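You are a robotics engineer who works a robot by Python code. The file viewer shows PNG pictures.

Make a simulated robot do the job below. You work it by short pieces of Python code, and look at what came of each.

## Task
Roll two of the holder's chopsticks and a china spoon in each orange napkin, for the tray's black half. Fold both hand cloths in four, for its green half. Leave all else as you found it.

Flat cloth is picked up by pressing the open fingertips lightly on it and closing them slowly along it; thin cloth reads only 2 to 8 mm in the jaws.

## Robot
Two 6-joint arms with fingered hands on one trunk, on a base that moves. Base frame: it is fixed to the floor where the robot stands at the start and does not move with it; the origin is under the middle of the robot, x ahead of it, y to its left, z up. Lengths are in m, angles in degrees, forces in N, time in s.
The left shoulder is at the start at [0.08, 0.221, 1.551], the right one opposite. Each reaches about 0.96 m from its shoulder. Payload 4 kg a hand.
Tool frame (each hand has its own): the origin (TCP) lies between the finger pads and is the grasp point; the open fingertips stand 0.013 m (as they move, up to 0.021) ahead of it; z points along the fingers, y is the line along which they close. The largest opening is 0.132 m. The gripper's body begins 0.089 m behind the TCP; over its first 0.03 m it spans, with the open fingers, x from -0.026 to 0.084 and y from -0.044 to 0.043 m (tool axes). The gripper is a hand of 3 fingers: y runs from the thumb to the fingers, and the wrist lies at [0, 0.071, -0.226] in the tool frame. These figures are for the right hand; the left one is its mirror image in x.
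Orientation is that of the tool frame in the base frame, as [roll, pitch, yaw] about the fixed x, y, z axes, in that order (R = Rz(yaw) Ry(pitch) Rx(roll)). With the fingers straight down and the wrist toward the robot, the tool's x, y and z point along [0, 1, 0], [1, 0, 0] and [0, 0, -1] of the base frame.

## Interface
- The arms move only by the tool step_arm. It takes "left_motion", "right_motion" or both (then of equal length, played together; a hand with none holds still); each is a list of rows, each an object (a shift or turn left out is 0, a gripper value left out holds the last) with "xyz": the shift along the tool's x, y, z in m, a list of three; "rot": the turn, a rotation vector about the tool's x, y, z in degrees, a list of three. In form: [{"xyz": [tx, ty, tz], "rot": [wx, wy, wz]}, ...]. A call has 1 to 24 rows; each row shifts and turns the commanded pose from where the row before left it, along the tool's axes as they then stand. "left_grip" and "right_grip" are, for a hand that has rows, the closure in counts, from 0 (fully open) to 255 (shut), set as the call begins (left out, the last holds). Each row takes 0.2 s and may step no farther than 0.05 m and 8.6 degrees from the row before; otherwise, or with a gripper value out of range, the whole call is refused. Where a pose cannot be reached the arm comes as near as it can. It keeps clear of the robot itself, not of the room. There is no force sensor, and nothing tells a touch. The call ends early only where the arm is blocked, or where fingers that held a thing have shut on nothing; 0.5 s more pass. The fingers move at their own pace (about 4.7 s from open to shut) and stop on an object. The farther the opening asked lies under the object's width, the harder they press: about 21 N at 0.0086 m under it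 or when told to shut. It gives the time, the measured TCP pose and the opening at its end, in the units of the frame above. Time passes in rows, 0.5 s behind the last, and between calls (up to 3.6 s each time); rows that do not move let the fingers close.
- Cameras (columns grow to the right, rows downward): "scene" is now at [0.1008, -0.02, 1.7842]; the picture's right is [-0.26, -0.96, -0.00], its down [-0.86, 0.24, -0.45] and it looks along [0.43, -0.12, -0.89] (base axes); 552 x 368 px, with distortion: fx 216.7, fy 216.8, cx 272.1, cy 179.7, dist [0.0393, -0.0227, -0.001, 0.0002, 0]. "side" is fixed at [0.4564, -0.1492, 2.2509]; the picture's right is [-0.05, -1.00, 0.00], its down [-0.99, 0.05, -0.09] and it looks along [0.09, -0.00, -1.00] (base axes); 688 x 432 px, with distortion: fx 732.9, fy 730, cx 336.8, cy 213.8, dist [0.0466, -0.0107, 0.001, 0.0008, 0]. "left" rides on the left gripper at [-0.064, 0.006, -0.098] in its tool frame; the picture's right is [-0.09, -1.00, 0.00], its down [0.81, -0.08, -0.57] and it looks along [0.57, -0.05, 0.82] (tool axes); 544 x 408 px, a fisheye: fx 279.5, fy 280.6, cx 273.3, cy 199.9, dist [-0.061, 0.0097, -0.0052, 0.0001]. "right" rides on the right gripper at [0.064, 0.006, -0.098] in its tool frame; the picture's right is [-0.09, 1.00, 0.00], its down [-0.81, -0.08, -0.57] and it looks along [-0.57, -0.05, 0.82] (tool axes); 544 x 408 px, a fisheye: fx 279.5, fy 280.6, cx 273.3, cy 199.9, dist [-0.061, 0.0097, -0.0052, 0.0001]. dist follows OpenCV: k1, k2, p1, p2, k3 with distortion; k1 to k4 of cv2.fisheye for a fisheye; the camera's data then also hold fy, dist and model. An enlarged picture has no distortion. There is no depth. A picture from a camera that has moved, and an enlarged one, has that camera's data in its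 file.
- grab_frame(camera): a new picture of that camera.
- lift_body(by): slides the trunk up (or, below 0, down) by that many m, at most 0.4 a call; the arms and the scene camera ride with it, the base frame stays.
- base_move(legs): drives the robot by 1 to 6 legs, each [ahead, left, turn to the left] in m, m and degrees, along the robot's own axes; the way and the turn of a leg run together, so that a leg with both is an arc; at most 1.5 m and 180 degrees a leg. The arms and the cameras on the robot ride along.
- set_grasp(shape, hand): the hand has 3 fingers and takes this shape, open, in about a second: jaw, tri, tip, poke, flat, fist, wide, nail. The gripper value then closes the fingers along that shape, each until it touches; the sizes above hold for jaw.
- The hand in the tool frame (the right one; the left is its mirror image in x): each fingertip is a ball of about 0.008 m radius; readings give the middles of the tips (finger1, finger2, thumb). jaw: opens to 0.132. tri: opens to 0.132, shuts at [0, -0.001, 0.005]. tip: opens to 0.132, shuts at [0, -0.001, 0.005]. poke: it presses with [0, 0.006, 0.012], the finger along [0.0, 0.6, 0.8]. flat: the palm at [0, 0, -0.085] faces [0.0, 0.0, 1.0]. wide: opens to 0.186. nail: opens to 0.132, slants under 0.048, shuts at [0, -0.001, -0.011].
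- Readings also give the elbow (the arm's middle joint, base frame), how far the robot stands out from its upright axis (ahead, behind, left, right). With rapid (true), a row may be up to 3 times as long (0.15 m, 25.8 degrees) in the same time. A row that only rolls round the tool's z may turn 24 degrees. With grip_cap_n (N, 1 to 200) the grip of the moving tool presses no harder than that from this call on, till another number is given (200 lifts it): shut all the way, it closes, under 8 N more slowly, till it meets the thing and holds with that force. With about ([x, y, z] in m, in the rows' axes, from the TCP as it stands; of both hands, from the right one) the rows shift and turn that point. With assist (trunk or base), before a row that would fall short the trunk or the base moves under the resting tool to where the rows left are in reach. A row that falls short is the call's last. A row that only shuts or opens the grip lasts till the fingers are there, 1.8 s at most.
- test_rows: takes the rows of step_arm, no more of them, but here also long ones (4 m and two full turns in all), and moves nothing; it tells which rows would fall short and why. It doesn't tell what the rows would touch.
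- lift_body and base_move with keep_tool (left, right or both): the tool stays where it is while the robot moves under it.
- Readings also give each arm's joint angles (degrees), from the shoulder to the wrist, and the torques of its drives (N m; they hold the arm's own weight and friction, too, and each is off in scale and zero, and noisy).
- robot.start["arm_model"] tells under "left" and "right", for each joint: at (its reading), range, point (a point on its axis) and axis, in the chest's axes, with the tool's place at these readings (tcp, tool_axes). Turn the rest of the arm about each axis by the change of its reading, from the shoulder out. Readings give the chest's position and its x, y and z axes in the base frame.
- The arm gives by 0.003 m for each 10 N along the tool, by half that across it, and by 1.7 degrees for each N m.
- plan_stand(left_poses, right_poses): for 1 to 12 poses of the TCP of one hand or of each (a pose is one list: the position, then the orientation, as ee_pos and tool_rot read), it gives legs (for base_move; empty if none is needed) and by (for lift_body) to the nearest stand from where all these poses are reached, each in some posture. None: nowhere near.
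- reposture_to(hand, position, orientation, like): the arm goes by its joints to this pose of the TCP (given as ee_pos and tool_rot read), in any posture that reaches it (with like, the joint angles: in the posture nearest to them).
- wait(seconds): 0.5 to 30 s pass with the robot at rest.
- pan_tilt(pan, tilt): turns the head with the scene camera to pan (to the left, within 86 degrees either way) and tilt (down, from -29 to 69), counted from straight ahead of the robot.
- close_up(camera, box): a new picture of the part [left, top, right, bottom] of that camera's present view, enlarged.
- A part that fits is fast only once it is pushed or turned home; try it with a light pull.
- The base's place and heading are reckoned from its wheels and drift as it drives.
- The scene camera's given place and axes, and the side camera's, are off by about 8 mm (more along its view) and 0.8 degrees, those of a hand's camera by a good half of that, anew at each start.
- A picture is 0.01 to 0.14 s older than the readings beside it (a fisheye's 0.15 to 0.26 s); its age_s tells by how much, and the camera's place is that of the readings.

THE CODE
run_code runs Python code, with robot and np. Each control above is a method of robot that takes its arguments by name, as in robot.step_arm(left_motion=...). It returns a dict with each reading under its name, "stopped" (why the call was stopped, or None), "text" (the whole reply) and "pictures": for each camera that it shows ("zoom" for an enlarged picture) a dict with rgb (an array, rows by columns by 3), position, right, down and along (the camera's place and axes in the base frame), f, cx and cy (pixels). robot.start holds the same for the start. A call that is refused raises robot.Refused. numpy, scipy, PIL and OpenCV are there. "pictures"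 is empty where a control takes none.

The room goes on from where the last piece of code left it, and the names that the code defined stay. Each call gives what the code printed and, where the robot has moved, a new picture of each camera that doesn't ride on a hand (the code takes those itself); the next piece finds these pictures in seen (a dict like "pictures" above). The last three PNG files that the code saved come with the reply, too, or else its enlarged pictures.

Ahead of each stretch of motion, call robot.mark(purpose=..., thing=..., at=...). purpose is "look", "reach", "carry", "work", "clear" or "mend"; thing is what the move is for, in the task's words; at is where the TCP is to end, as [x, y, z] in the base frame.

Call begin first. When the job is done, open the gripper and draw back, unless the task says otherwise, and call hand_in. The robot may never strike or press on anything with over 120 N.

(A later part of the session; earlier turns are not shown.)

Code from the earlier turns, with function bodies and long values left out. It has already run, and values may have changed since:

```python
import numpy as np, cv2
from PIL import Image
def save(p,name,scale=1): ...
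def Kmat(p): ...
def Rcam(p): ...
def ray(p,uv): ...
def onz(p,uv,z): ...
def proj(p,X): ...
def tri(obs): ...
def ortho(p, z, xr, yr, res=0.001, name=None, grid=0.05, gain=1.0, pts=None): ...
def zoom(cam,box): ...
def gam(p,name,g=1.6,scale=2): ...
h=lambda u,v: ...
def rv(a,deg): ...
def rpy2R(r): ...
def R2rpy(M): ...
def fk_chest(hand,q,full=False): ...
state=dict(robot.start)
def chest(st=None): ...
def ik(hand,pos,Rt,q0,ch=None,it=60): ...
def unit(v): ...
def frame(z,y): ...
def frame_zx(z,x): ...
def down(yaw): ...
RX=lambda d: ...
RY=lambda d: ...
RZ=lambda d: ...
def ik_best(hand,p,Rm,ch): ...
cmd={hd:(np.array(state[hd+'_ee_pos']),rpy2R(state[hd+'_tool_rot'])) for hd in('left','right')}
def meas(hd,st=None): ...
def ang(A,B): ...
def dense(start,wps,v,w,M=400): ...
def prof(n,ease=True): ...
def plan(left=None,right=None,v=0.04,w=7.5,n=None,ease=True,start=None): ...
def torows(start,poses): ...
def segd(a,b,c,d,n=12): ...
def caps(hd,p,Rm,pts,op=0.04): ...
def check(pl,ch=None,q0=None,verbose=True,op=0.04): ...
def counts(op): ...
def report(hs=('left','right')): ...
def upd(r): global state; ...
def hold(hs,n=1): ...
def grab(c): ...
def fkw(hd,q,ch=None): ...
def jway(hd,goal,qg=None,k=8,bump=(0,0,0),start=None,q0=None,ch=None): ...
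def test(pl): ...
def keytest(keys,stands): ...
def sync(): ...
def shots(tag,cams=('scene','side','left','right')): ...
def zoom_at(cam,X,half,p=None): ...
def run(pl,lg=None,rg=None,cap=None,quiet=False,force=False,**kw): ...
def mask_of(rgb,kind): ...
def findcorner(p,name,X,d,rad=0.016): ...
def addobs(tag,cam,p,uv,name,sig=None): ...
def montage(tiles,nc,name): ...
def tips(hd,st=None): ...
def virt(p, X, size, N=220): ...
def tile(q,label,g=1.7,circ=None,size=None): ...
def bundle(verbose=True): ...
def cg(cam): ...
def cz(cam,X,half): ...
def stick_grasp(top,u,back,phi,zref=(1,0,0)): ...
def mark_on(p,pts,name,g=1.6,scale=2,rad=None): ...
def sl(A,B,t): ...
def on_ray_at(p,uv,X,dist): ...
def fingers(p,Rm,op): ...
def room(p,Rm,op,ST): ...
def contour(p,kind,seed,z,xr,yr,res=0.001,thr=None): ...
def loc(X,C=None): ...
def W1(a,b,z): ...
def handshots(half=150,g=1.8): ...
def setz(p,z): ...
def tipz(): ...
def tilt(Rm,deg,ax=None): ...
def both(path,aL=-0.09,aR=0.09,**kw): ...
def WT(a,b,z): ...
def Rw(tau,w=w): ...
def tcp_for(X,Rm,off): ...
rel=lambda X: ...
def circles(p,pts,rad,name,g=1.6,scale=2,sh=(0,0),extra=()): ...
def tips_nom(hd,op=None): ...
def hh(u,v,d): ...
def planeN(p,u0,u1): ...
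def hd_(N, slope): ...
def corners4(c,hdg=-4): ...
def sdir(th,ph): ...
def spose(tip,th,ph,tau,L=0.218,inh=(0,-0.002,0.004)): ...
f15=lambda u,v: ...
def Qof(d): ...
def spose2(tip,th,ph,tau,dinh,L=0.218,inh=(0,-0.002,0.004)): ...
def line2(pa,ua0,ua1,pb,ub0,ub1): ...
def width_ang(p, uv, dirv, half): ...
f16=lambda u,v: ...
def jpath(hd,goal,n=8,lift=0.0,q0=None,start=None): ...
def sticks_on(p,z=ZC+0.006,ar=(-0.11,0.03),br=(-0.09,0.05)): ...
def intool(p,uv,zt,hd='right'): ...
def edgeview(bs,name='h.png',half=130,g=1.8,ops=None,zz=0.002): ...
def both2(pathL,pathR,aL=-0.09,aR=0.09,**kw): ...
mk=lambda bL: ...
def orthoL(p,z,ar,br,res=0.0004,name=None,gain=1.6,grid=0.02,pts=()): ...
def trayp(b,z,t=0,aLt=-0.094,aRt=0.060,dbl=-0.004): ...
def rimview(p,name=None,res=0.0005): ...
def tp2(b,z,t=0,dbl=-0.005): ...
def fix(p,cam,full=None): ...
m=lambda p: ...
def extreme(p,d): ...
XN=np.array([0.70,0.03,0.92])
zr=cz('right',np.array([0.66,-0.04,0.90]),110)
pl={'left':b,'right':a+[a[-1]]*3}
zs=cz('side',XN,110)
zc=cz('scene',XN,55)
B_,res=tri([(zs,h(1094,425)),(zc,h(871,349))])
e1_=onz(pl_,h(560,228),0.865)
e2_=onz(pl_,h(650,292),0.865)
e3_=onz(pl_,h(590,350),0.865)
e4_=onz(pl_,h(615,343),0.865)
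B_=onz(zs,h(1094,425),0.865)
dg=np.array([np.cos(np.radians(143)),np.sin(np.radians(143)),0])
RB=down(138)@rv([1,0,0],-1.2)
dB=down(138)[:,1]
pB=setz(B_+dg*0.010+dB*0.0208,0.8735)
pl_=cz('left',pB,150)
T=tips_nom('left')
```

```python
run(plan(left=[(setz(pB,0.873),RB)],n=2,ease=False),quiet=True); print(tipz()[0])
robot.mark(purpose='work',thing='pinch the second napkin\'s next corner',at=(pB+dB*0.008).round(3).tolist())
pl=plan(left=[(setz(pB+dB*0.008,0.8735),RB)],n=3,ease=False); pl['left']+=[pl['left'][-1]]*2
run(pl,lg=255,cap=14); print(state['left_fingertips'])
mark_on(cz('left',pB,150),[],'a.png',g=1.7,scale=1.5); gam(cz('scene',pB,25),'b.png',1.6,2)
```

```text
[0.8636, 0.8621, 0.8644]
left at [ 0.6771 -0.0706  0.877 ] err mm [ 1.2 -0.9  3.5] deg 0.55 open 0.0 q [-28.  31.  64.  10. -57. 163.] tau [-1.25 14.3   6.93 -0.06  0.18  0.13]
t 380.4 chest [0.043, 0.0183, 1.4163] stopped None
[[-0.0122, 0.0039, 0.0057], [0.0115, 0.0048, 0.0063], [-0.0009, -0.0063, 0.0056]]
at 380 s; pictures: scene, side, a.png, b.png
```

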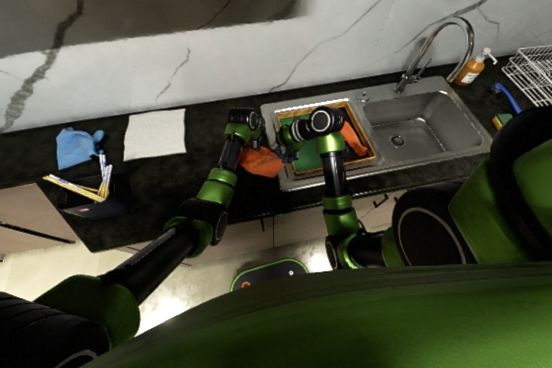

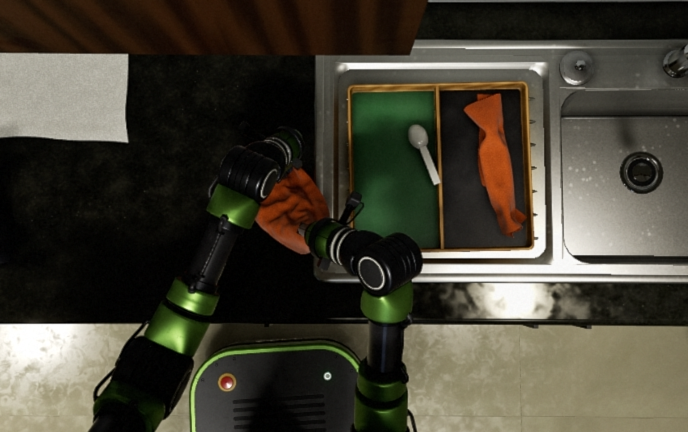

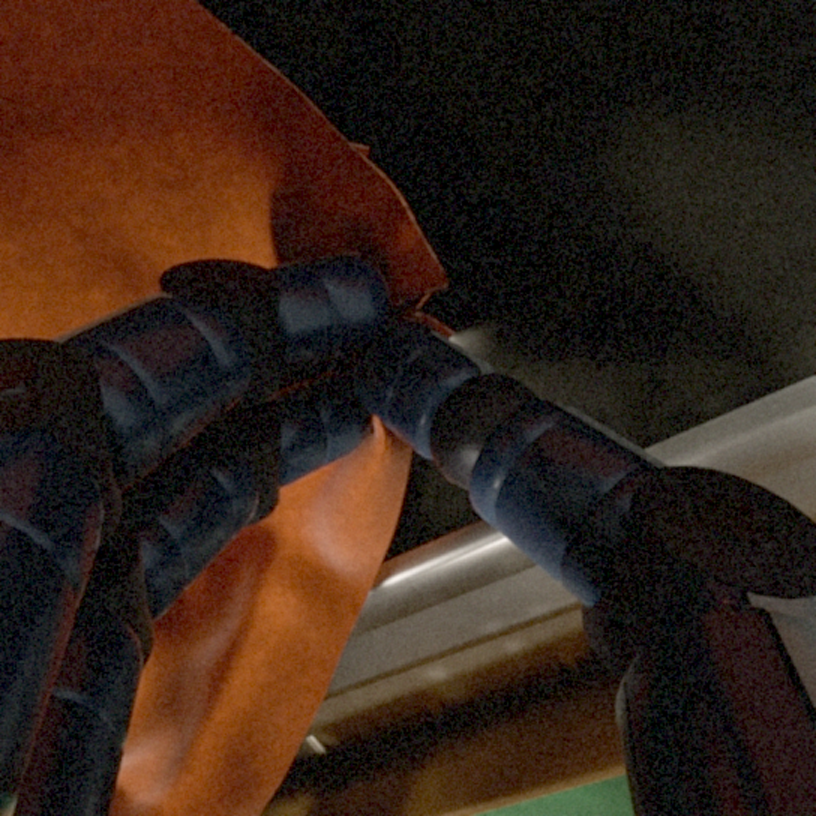

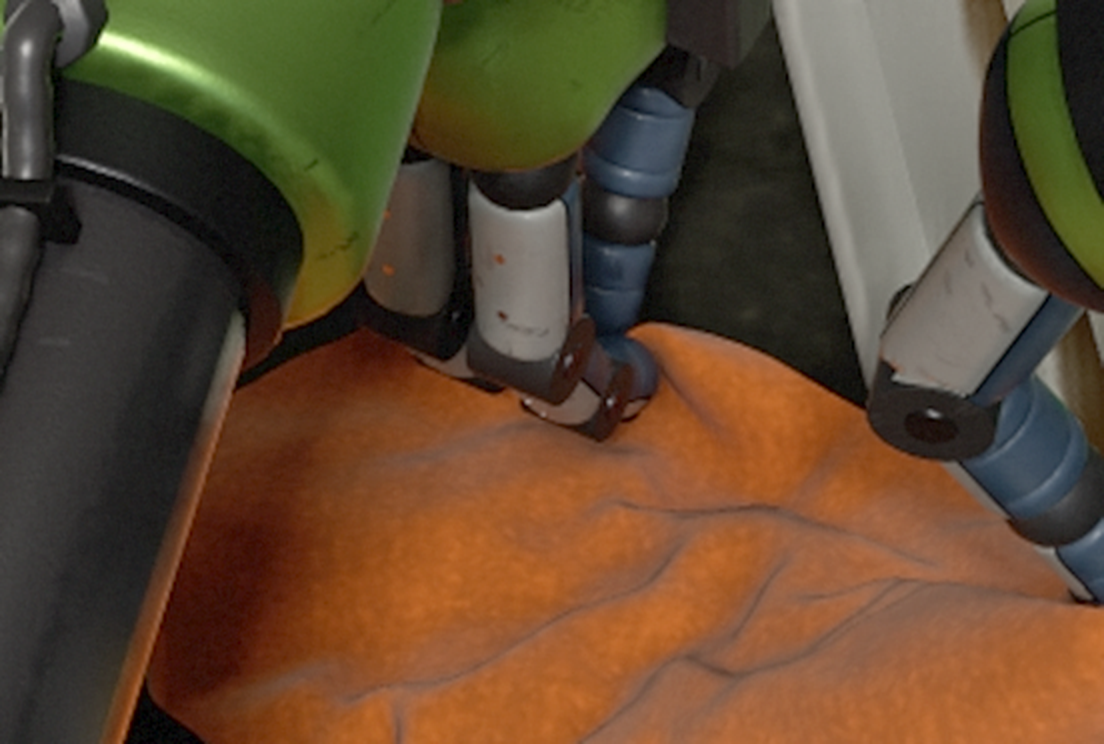

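```python
RLh=rv([0,1,0],-20)@down(150); RRh=rv([0,1,0],-20)@down(-100)
pL,RL0=cmd['left']; pR,RR0=cmd['right']
wl=[(pL+[0,0.003,0.03],RL0),([0.69,0.01,1.0],sl(RL0,RLh,0.4)),([0.70,0.12,1.11],sl(RL0,RLh,0.8)),([0.70,0.17,1.165],RLh)]
wr=[(pR+[0.01,0,0.01],RR0),([0.57,-0.12,1.04],sl(RR0,RRh,0.4)),([0.66,-0.075,1.12],sl(RR0,RRh,0.8)),([0.69,-0.05,1.165],RRh)]
pl=plan(left=wl,right=wr,n=18); check(pl,op=0.0); test(pl)
print(np.round([np.linalg.norm(a[0]-b[0]) for a,b in zip(pl['left'],pl['right'])],3))
```

```text
left 18 rows; ik err 0.0000 0.0 qmin [-28.  26.  63.   9. -86. 158.] qmax [ -5.  32. 114.  15. -58. 164.] end [ -5.  29. 114.  15. -86. 158.] dq 6.0
   near: {}
right 18 rows; ik err 0.0000 0.0 qmin [  -9.    3.  106.   35. -104.  123.] qmax [  5.  35. 121.  45. -97. 127.] end [  -9.   35.  106.   35. -104.  123.] dq 2.0
   near: {}
   arm-arm 0.044 ('wrist', 'thumb', 2)
every row is in reach
left fingertips at the last pose, as now bent (base frame): [[0.703, 0.182, 1.161], [0.692, 0.162, 1.155], [0.706, 0.166, 1.163]]
right fingertips at the last pose, as now bent (base frame): [[0.701, -0.059, 1.165], [0.678, -0.056, 1.158], [0.69, -0.047, 1.164]]
[0.194 0.182 0.172 0.167 0.166 0.165 0.165 0.165 0.167 0.17  0.175 0.182
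 0.189 0.197 0.205 0.212 0.218 0.22 ]
at 380 s; pictures: scene, side
```

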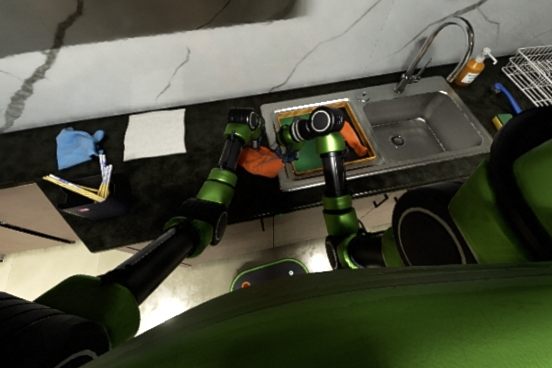

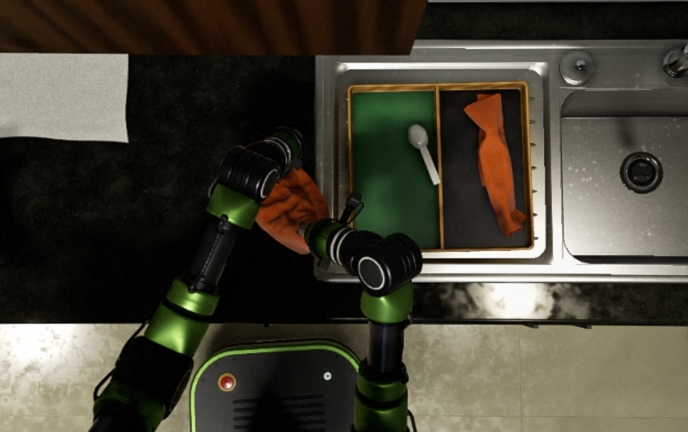

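```python
robot.mark(purpose='carry',thing='second napkin, by two corners',at=[0.70,0.17,1.165])
PL=pl
run({k:v[:5] for k,v in PL.items()}); print(state['left_fingertips'])
gam(cg('left'),'a.png',1.7,2); gam(cz('scene',XN,55),'c.png',1.6,2)
```

```text
left at [ 0.6833 -0.0274  0.9635] err mm [-0.1  0.2  0.7] deg 0.34 open 0.0 q [-25.  27.  84.   8. -68. 165.] tau [-1.53 17.04  8.68  0.13  0.62  0.05]
right at [ 0.5689 -0.1202  1.0393] err mm [-0.4  0.1 -0. ] deg 0.37 open 0.0031 q [   0.    9.  122.   42. -100.  126.] tau [-1.18 16.38  9.54  0.5   0.19  0.03]
t 382.8 chest [0.0441, 0.0183, 1.4162] stopped None
[[-0.012, 0.0033, 0.005], [0.0113, 0.0041, 0.0051], [0.0, -0.0051, 0.0046]]
at 384 s; pictures: scene, side, a.png, c.png
```

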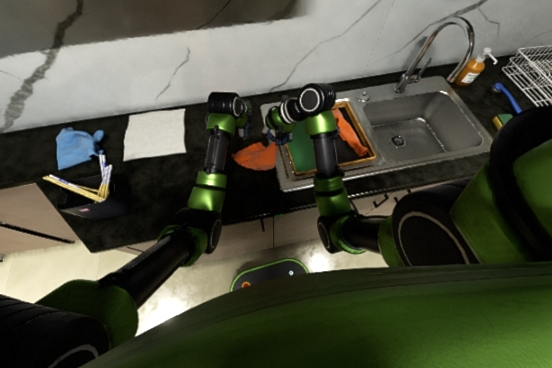

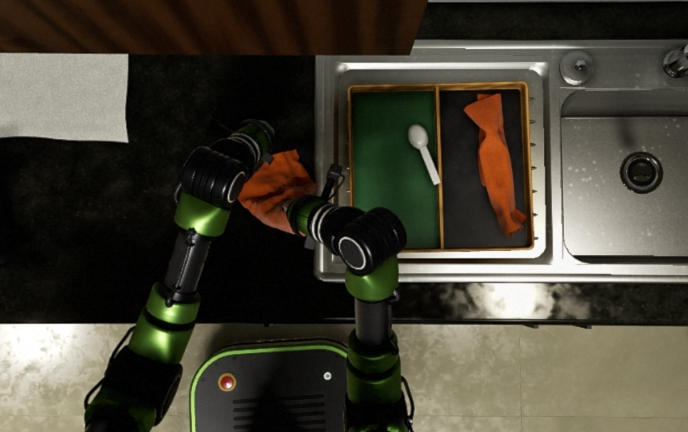

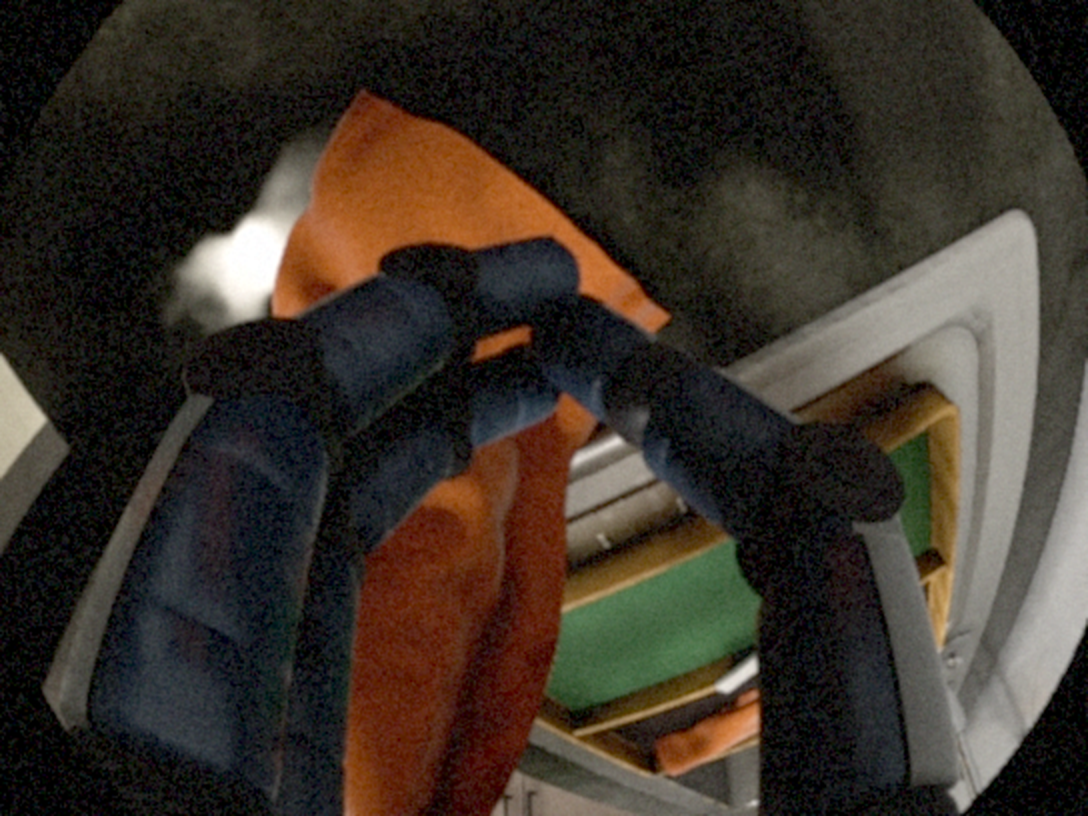

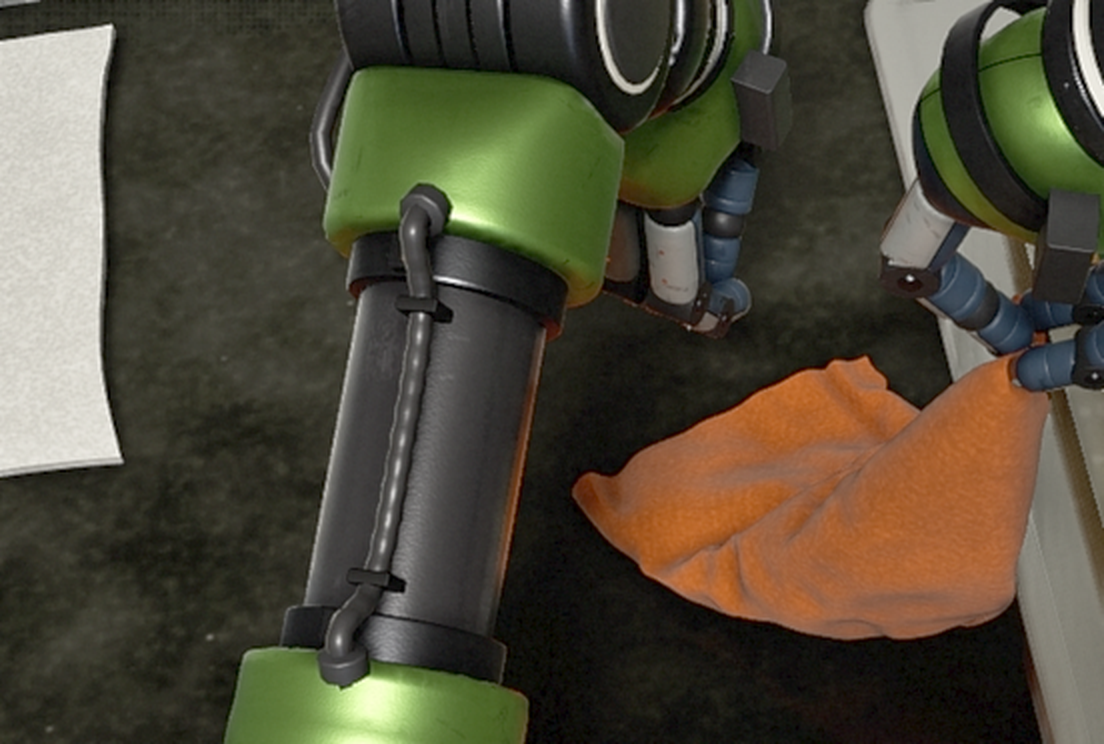

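```python
XB=np.array([0.67,-0.07,0.87])
zs=cz('side',XB,45); gam(zs,'a.png',1.7,2); zc=cz('scene',XB,24); gam(zc,'b.png',1.6,2); gam(cg('right'),'c.png',1.6,2)
```

```text
at 387 s; pictures: a.png, b.png, c.png
```

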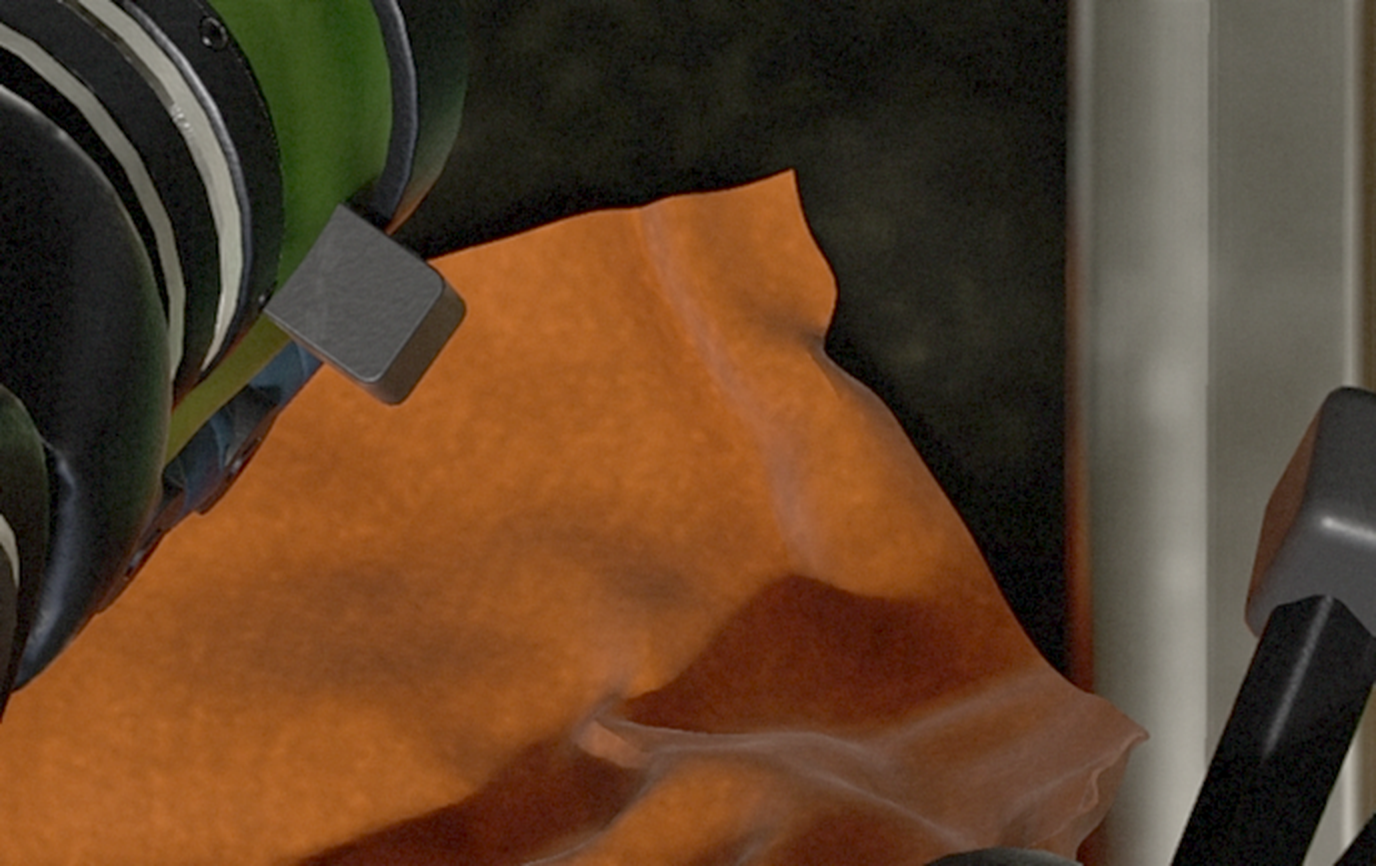

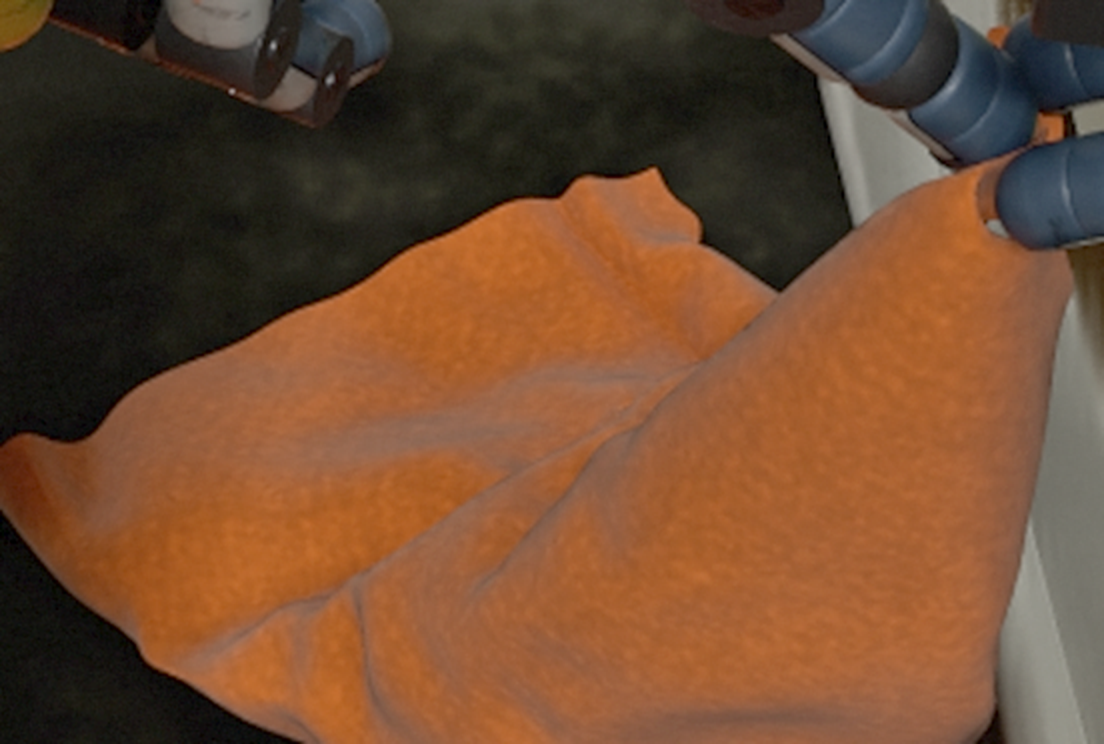

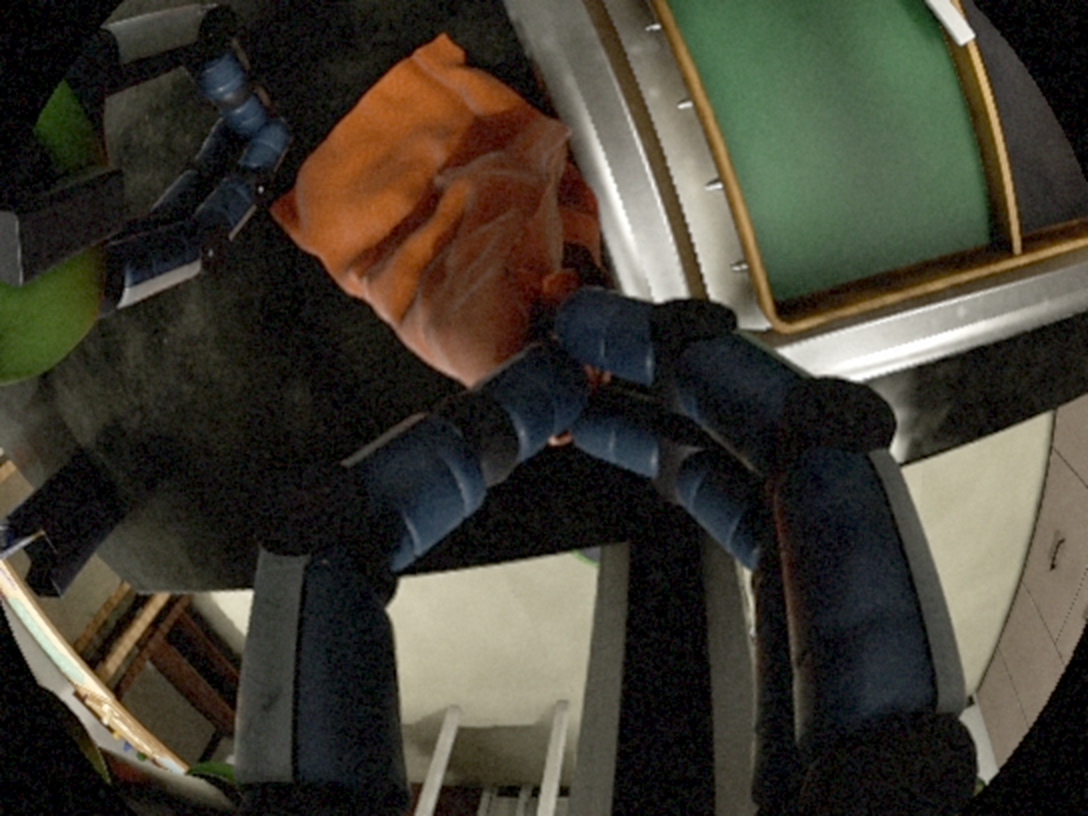

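```python
th=onz(zs,h(785,335),0.865); B_=onz(zs,h(793,170),0.865); print(B_,th)
hB=106; RB=down(hB)@rv([1,0,0],-2.0); dB=down(hB)[:,1]; opB=0.031
pB=setz(th+dB*(opB/2+0.0085),0.873)
robot.mark(purpose='mend',thing='second napkin\'s corner, pinched anew',at=pB.round(3).tolist())
sync(); cmd['right']=PL['right'][4]
pl=plan(left=[(pB+[0.002,0.008,0.045],sl(cmd['left'][1],RB,0.8)),(setz(pB,0.892),RB),(setz(pB,0.879),RB)],v=0.018,w=6); check({**pl,'right':[cmd['right']]*len(pl['left'])},op=0.03)
run(pl,lg=counts(opB)); print(state['left_fingertips'],tipz()[0])
pl_=cz('left',pB,150); T=tips_nom('left'); mark_on(pl_,[setz(t,0.864) for t in T],'a.png',g=1.6,scale=1.5)
```

```text
[ 0.70265945 -0.09245022  0.865     ] [ 0.68171106 -0.09040151  0.865     ]
left 9 rows; ik err 0.0000 0.0 qmin [-25.  28.  56.  10. -71. 125.] qmax [-24.  36.  82.  30. -68. 162.] end [-25.  36.  56.  30. -68. 125.] dq 6.0
   near: {}
right 9 rows; ik err 0.0000 0.0 qmin [   1.   10.  121.   43. -100.  125.] qmax [   1.   10.  121.   43. -100.  125.] end [   1.   10.  121.   43. -100.  125.] dq 0.0
   near: {}
   arm-arm 0.044 ('wrist', 'thumb', 8)
left at [ 0.6759 -0.0682  0.8788] err mm [ 0.8 -0.9 -0.2] deg 0.47 open 0.0313 q [-25.  35.  58.  30. -68. 125.] tau [-0.62 18.64  8.44  0.47  0.47  0.07]
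t 389.6 chest [0.0443, 0.0183, 1.4162] stopped None
[[-0.0117, 0.0226, 0.0057], [0.012, 0.0239, 0.0044], [-0.0003, -0.0244, 0.004]] [0.8661, 0.8673, 0.8658]
at 390 s; pictures: scene, side, a.png
```

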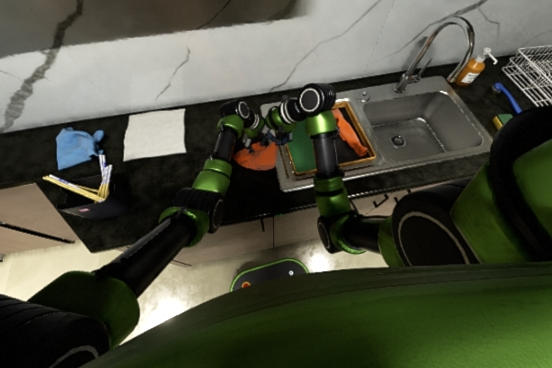

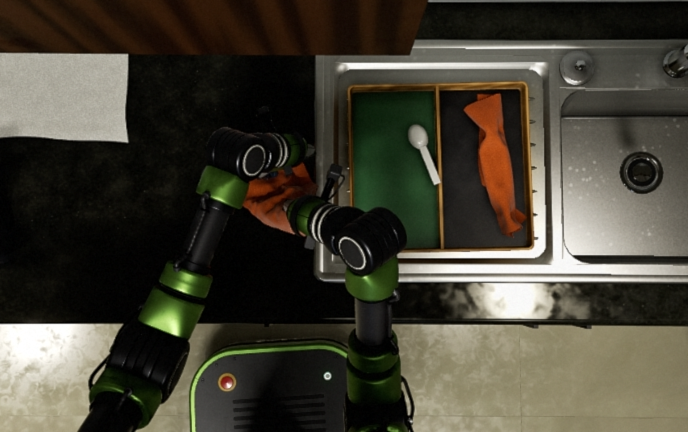

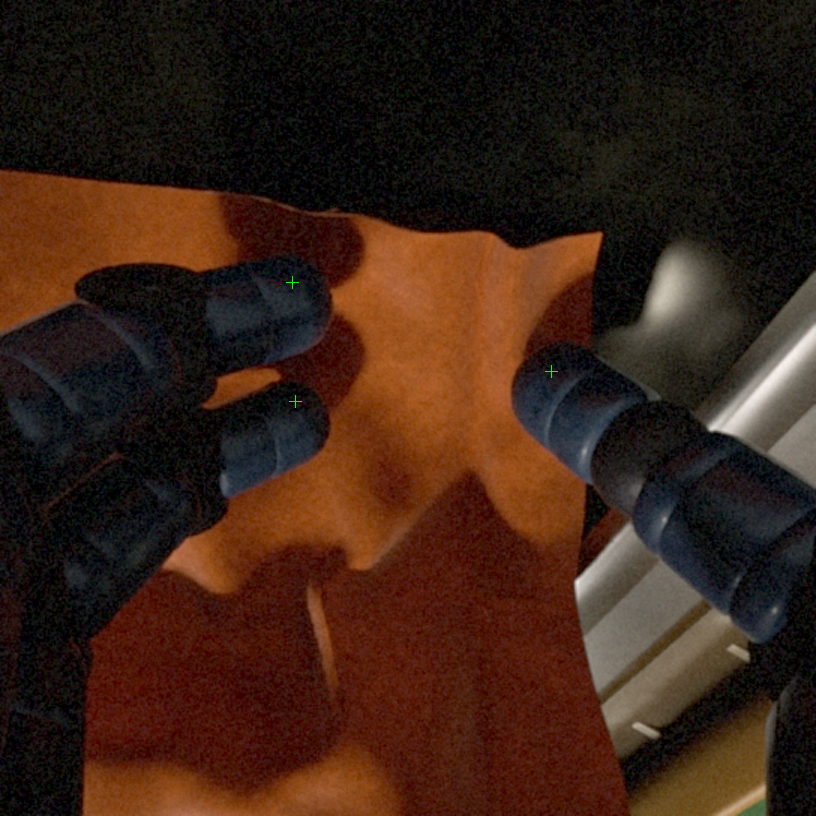

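```python
run(plan(left=[(setz(pB,0.8728),RB)],n=2,ease=False)); print(state['left_fingertips'],tipz()[0])
pl=plan(left=[(setz(pB+dB*0.014,0.8730),RB)],n=4,ease=False); pl['left']+=[pl['left'][-1]]*2
run(pl,lg=255,cap=14); print(state['left_fingertips'])
mark_on(cz('left',pB,150),[],'a.png',g=1.7,scale=1.5); gam(cz('scene',pB,25),'b.png',1.6,2)
```

```text
left at [ 0.6759 -0.069   0.8756] err mm [ 0.8 -1.7  2.8] deg 0.46 open 0.0319 q [-25.  35.  57.  30. -68. 125.] tau [ 0.07 15.04  6.61 -0.08  0.42 -0.11]
t 390.4 chest [0.0431, 0.0183, 1.4163] stopped None
[[-0.0117, 0.0226, 0.0057], [0.012, 0.0239, 0.0044], [0.0001, -0.0233, 0.003]] [0.8627, 0.8639, 0.8638]
left at [ 0.6722 -0.0546  0.8764] err mm [ 1.  -0.7  3.4] deg 0.46 open 0.0 q [-24.  33.  60.  30. -69. 125.] tau [-1.29 12.92  6.6   0.05  0.25  0.18]
t 392.4 chest [0.0431, 0.0186, 1.4163] stopped None
[[-0.0122, 0.0045, 0.0054], [0.0127, 0.005, 0.0054], [-0.0001, -0.0074, 0.0046]]
at 392 s; pictures: scene, side, a.png, b.png
```

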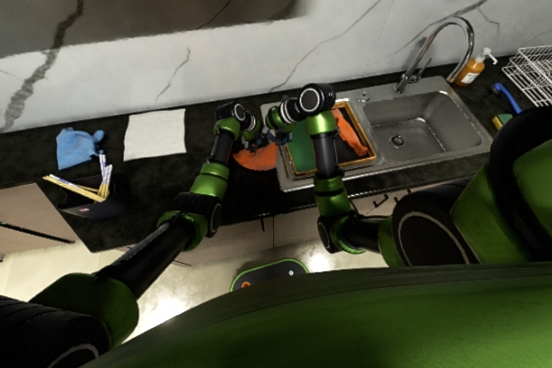

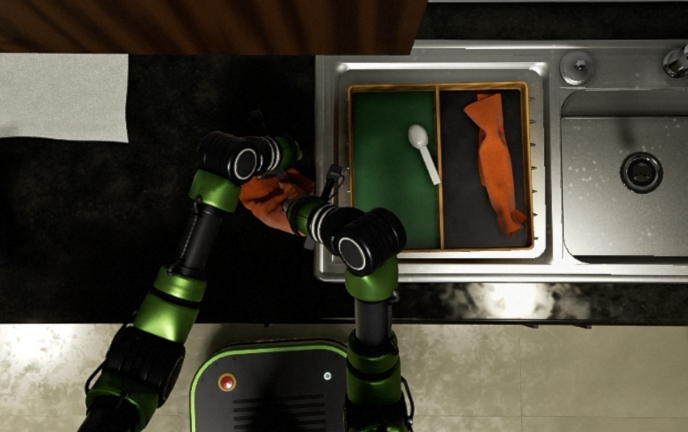

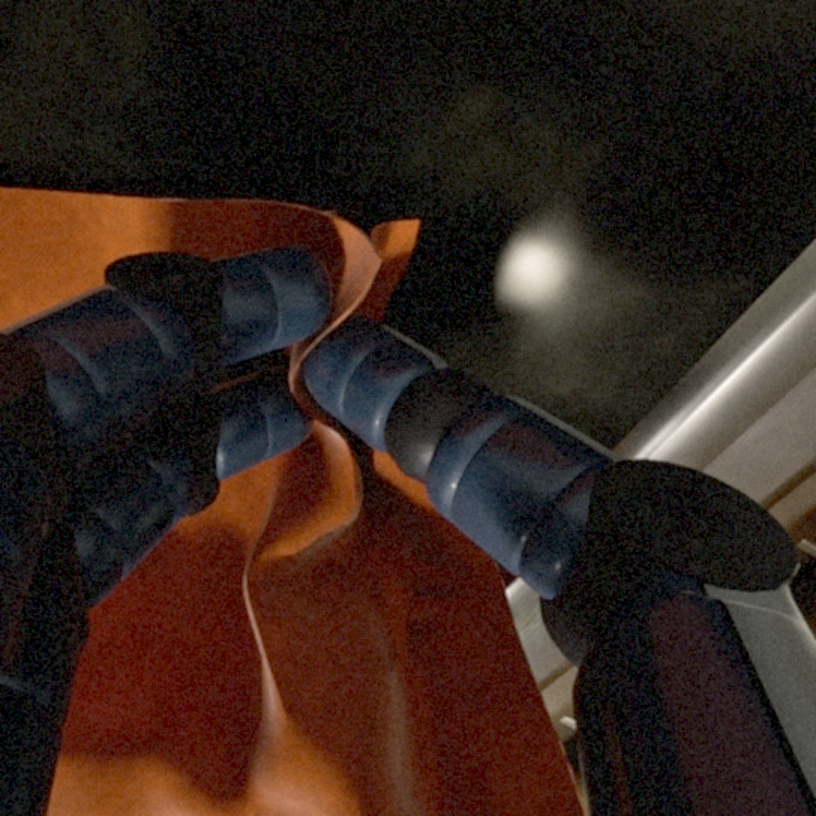

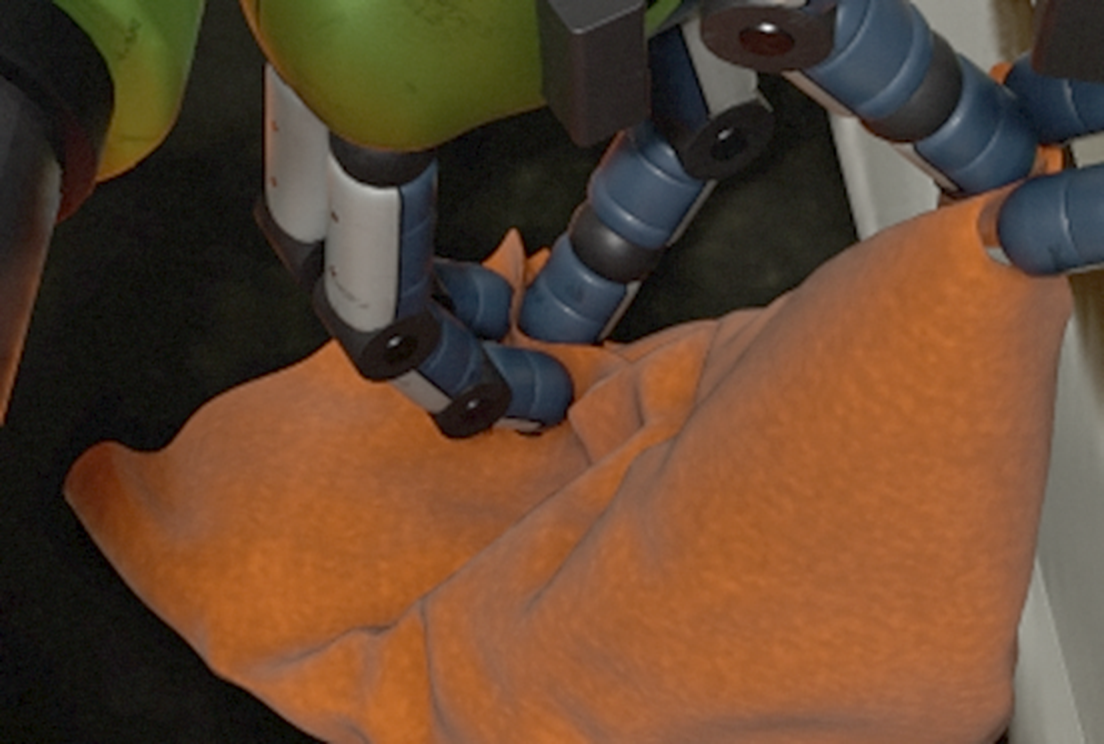

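```python
RLh=rv([0,1,0],-20)@down(145); RRh=rv([0,1,0],-20)@down(-100)
pL,RL0=cmd['left']; pR,RR0=cmd['right']
robot.mark(purpose='carry',thing='second napkin, by two corners',at=[0.70,0.17,1.165])
wl=[(pL+[0,0.003,0.03],RL0),([0.685,0.025,1.0],sl(RL0,RLh,0.4)),([0.70,0.12,1.11],sl(RL0,RLh,0.8)),([0.70,0.165,1.165],RLh)]
wr=[([0.585,-0.118,1.055],sl(RR0,RRh,0.15)),([0.66,-0.08,1.125],sl(RR0,RRh,0.7)),([0.69,-0.05,1.165],RRh)]
pl=plan(left=wl,right=wr,n=18); check(pl,op=0.0)
print(np.round([np.linalg.norm(a[0]-b[0]) for a,b in zip(pl['left'],pl['right'])],3))
run(pl); print(state['left_fingertips'],state['right_fingertips'])
XN=np.array([0.69,0.06,1.02])
gam(cz('scene',XN,70),'a.png',1.6,2); gam(cz('side',XN,130),'b.png',1.7,2)
Image.fromarray(np.hstack([(255*(cg(c)['rgb']/255.)**(1/1.6)).astype(np.uint8) for c in('left','right')])).save('c.png')
```

```text
left 18 rows; ik err 0.0000 0.0 qmin [-24.  26.  60.  18. -88. 125.] qmax [ -5.  34. 114.  30. -70. 154.] end [ -5.  29. 114.  18. -88. 154.] dq 7.0
   near: {}
right 18 rows; ik err 0.0000 0.0 qmin [  -9.   10.  106.   36. -104.  123.] qmax [   1.   35.  121.   43. -100.  125.] end [  -9.   35.  106.   36. -104.  123.] dq 2.0
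   near: {}
   arm-arm 0.044 ('palm', 'thumb', 3)
[0.199 0.186 0.175 0.169 0.166 0.167 0.167 0.168 0.169 0.173 0.177 0.183
 0.189 0.195 0.202 0.208 0.213 0.215]
left at [0.7001 0.1644 1.1652] err mm [ 0.1 -0.6  0.2] deg 0.41 open 0.0 q [ -5.  29. 115.  18. -88. 154.] tau [-1.31 15.38  6.99  0.08  0.79  0.08]
right at [ 0.6897 -0.049   1.165 ] err mm [-0.3  1.   0. ] deg 0.37 open 0.0031 q [ -10.   34.  108.   35. -104.  124.] tau [-1.290e+00  2.707e+01  8.740e+00  2.900e-01  2.500e-01 -2.000e-02]
t 397.4 chest [0.0449, 0.0194, 1.4162] stopped None
[[-0.0124, 0.0035, 0.0043], [0.0108, 0.0042, 0.0047], [-0.0002, -0.0065, 0.0042]] [[0.0122, 0.0072, 0.0041], [-0.0123, 0.0081, 0.0029], [0.0001, -0.0031, 0.0009]]
at 398 s; pictures: scene, side, a.png, b.png, c.png
```

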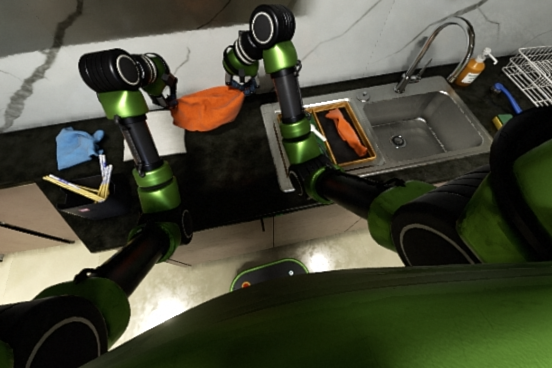

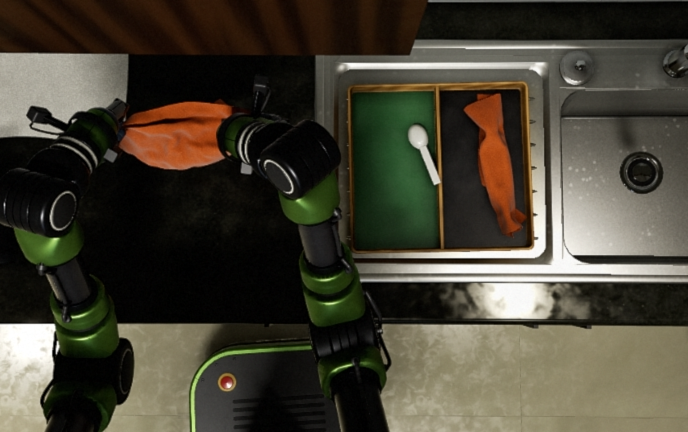

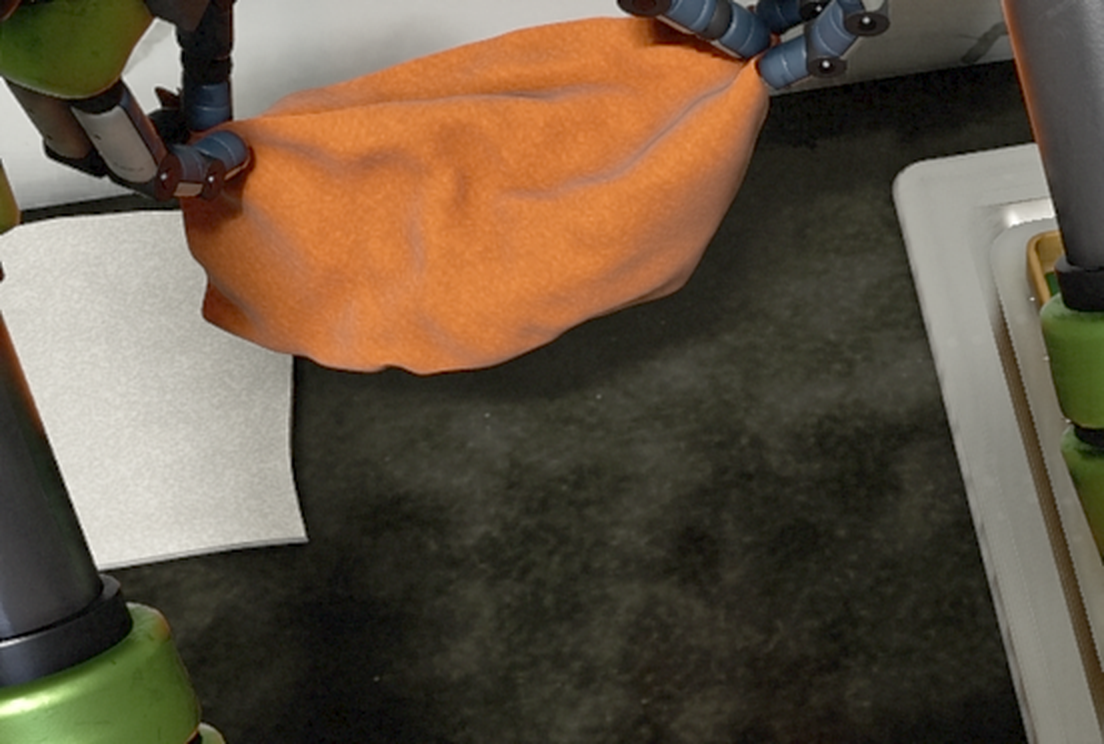

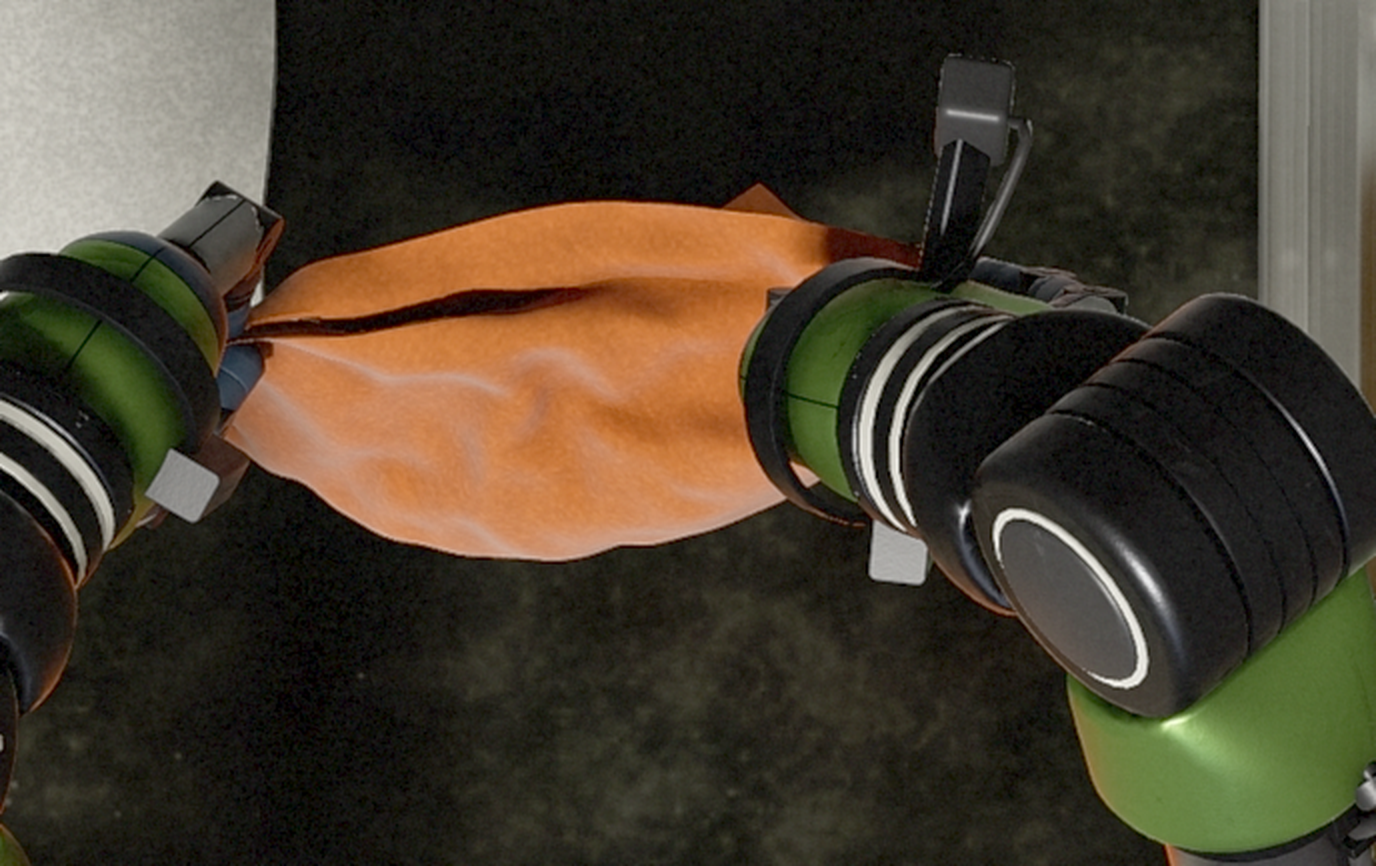

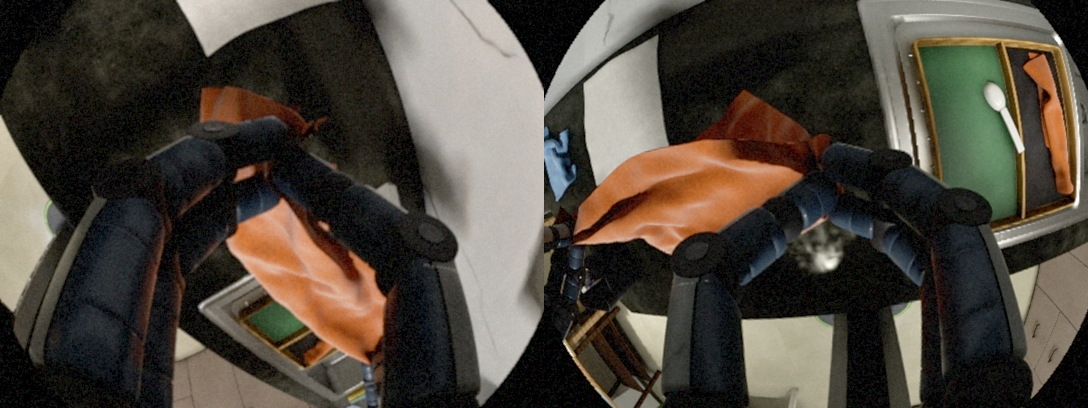

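```python
pL=meas('left')[0]
gam(cz('right',pL-[0,0.03,0.04],60),'a.png',1.7,1.8); gam(cz('left',pL,130),'b.png',1.9,1.8); gam(cz('scene',pL-[0,0,0.04],28),'c.png',1.7,2)
```

```text
at 398 s; pictures: a.png, b.png, c.png
```

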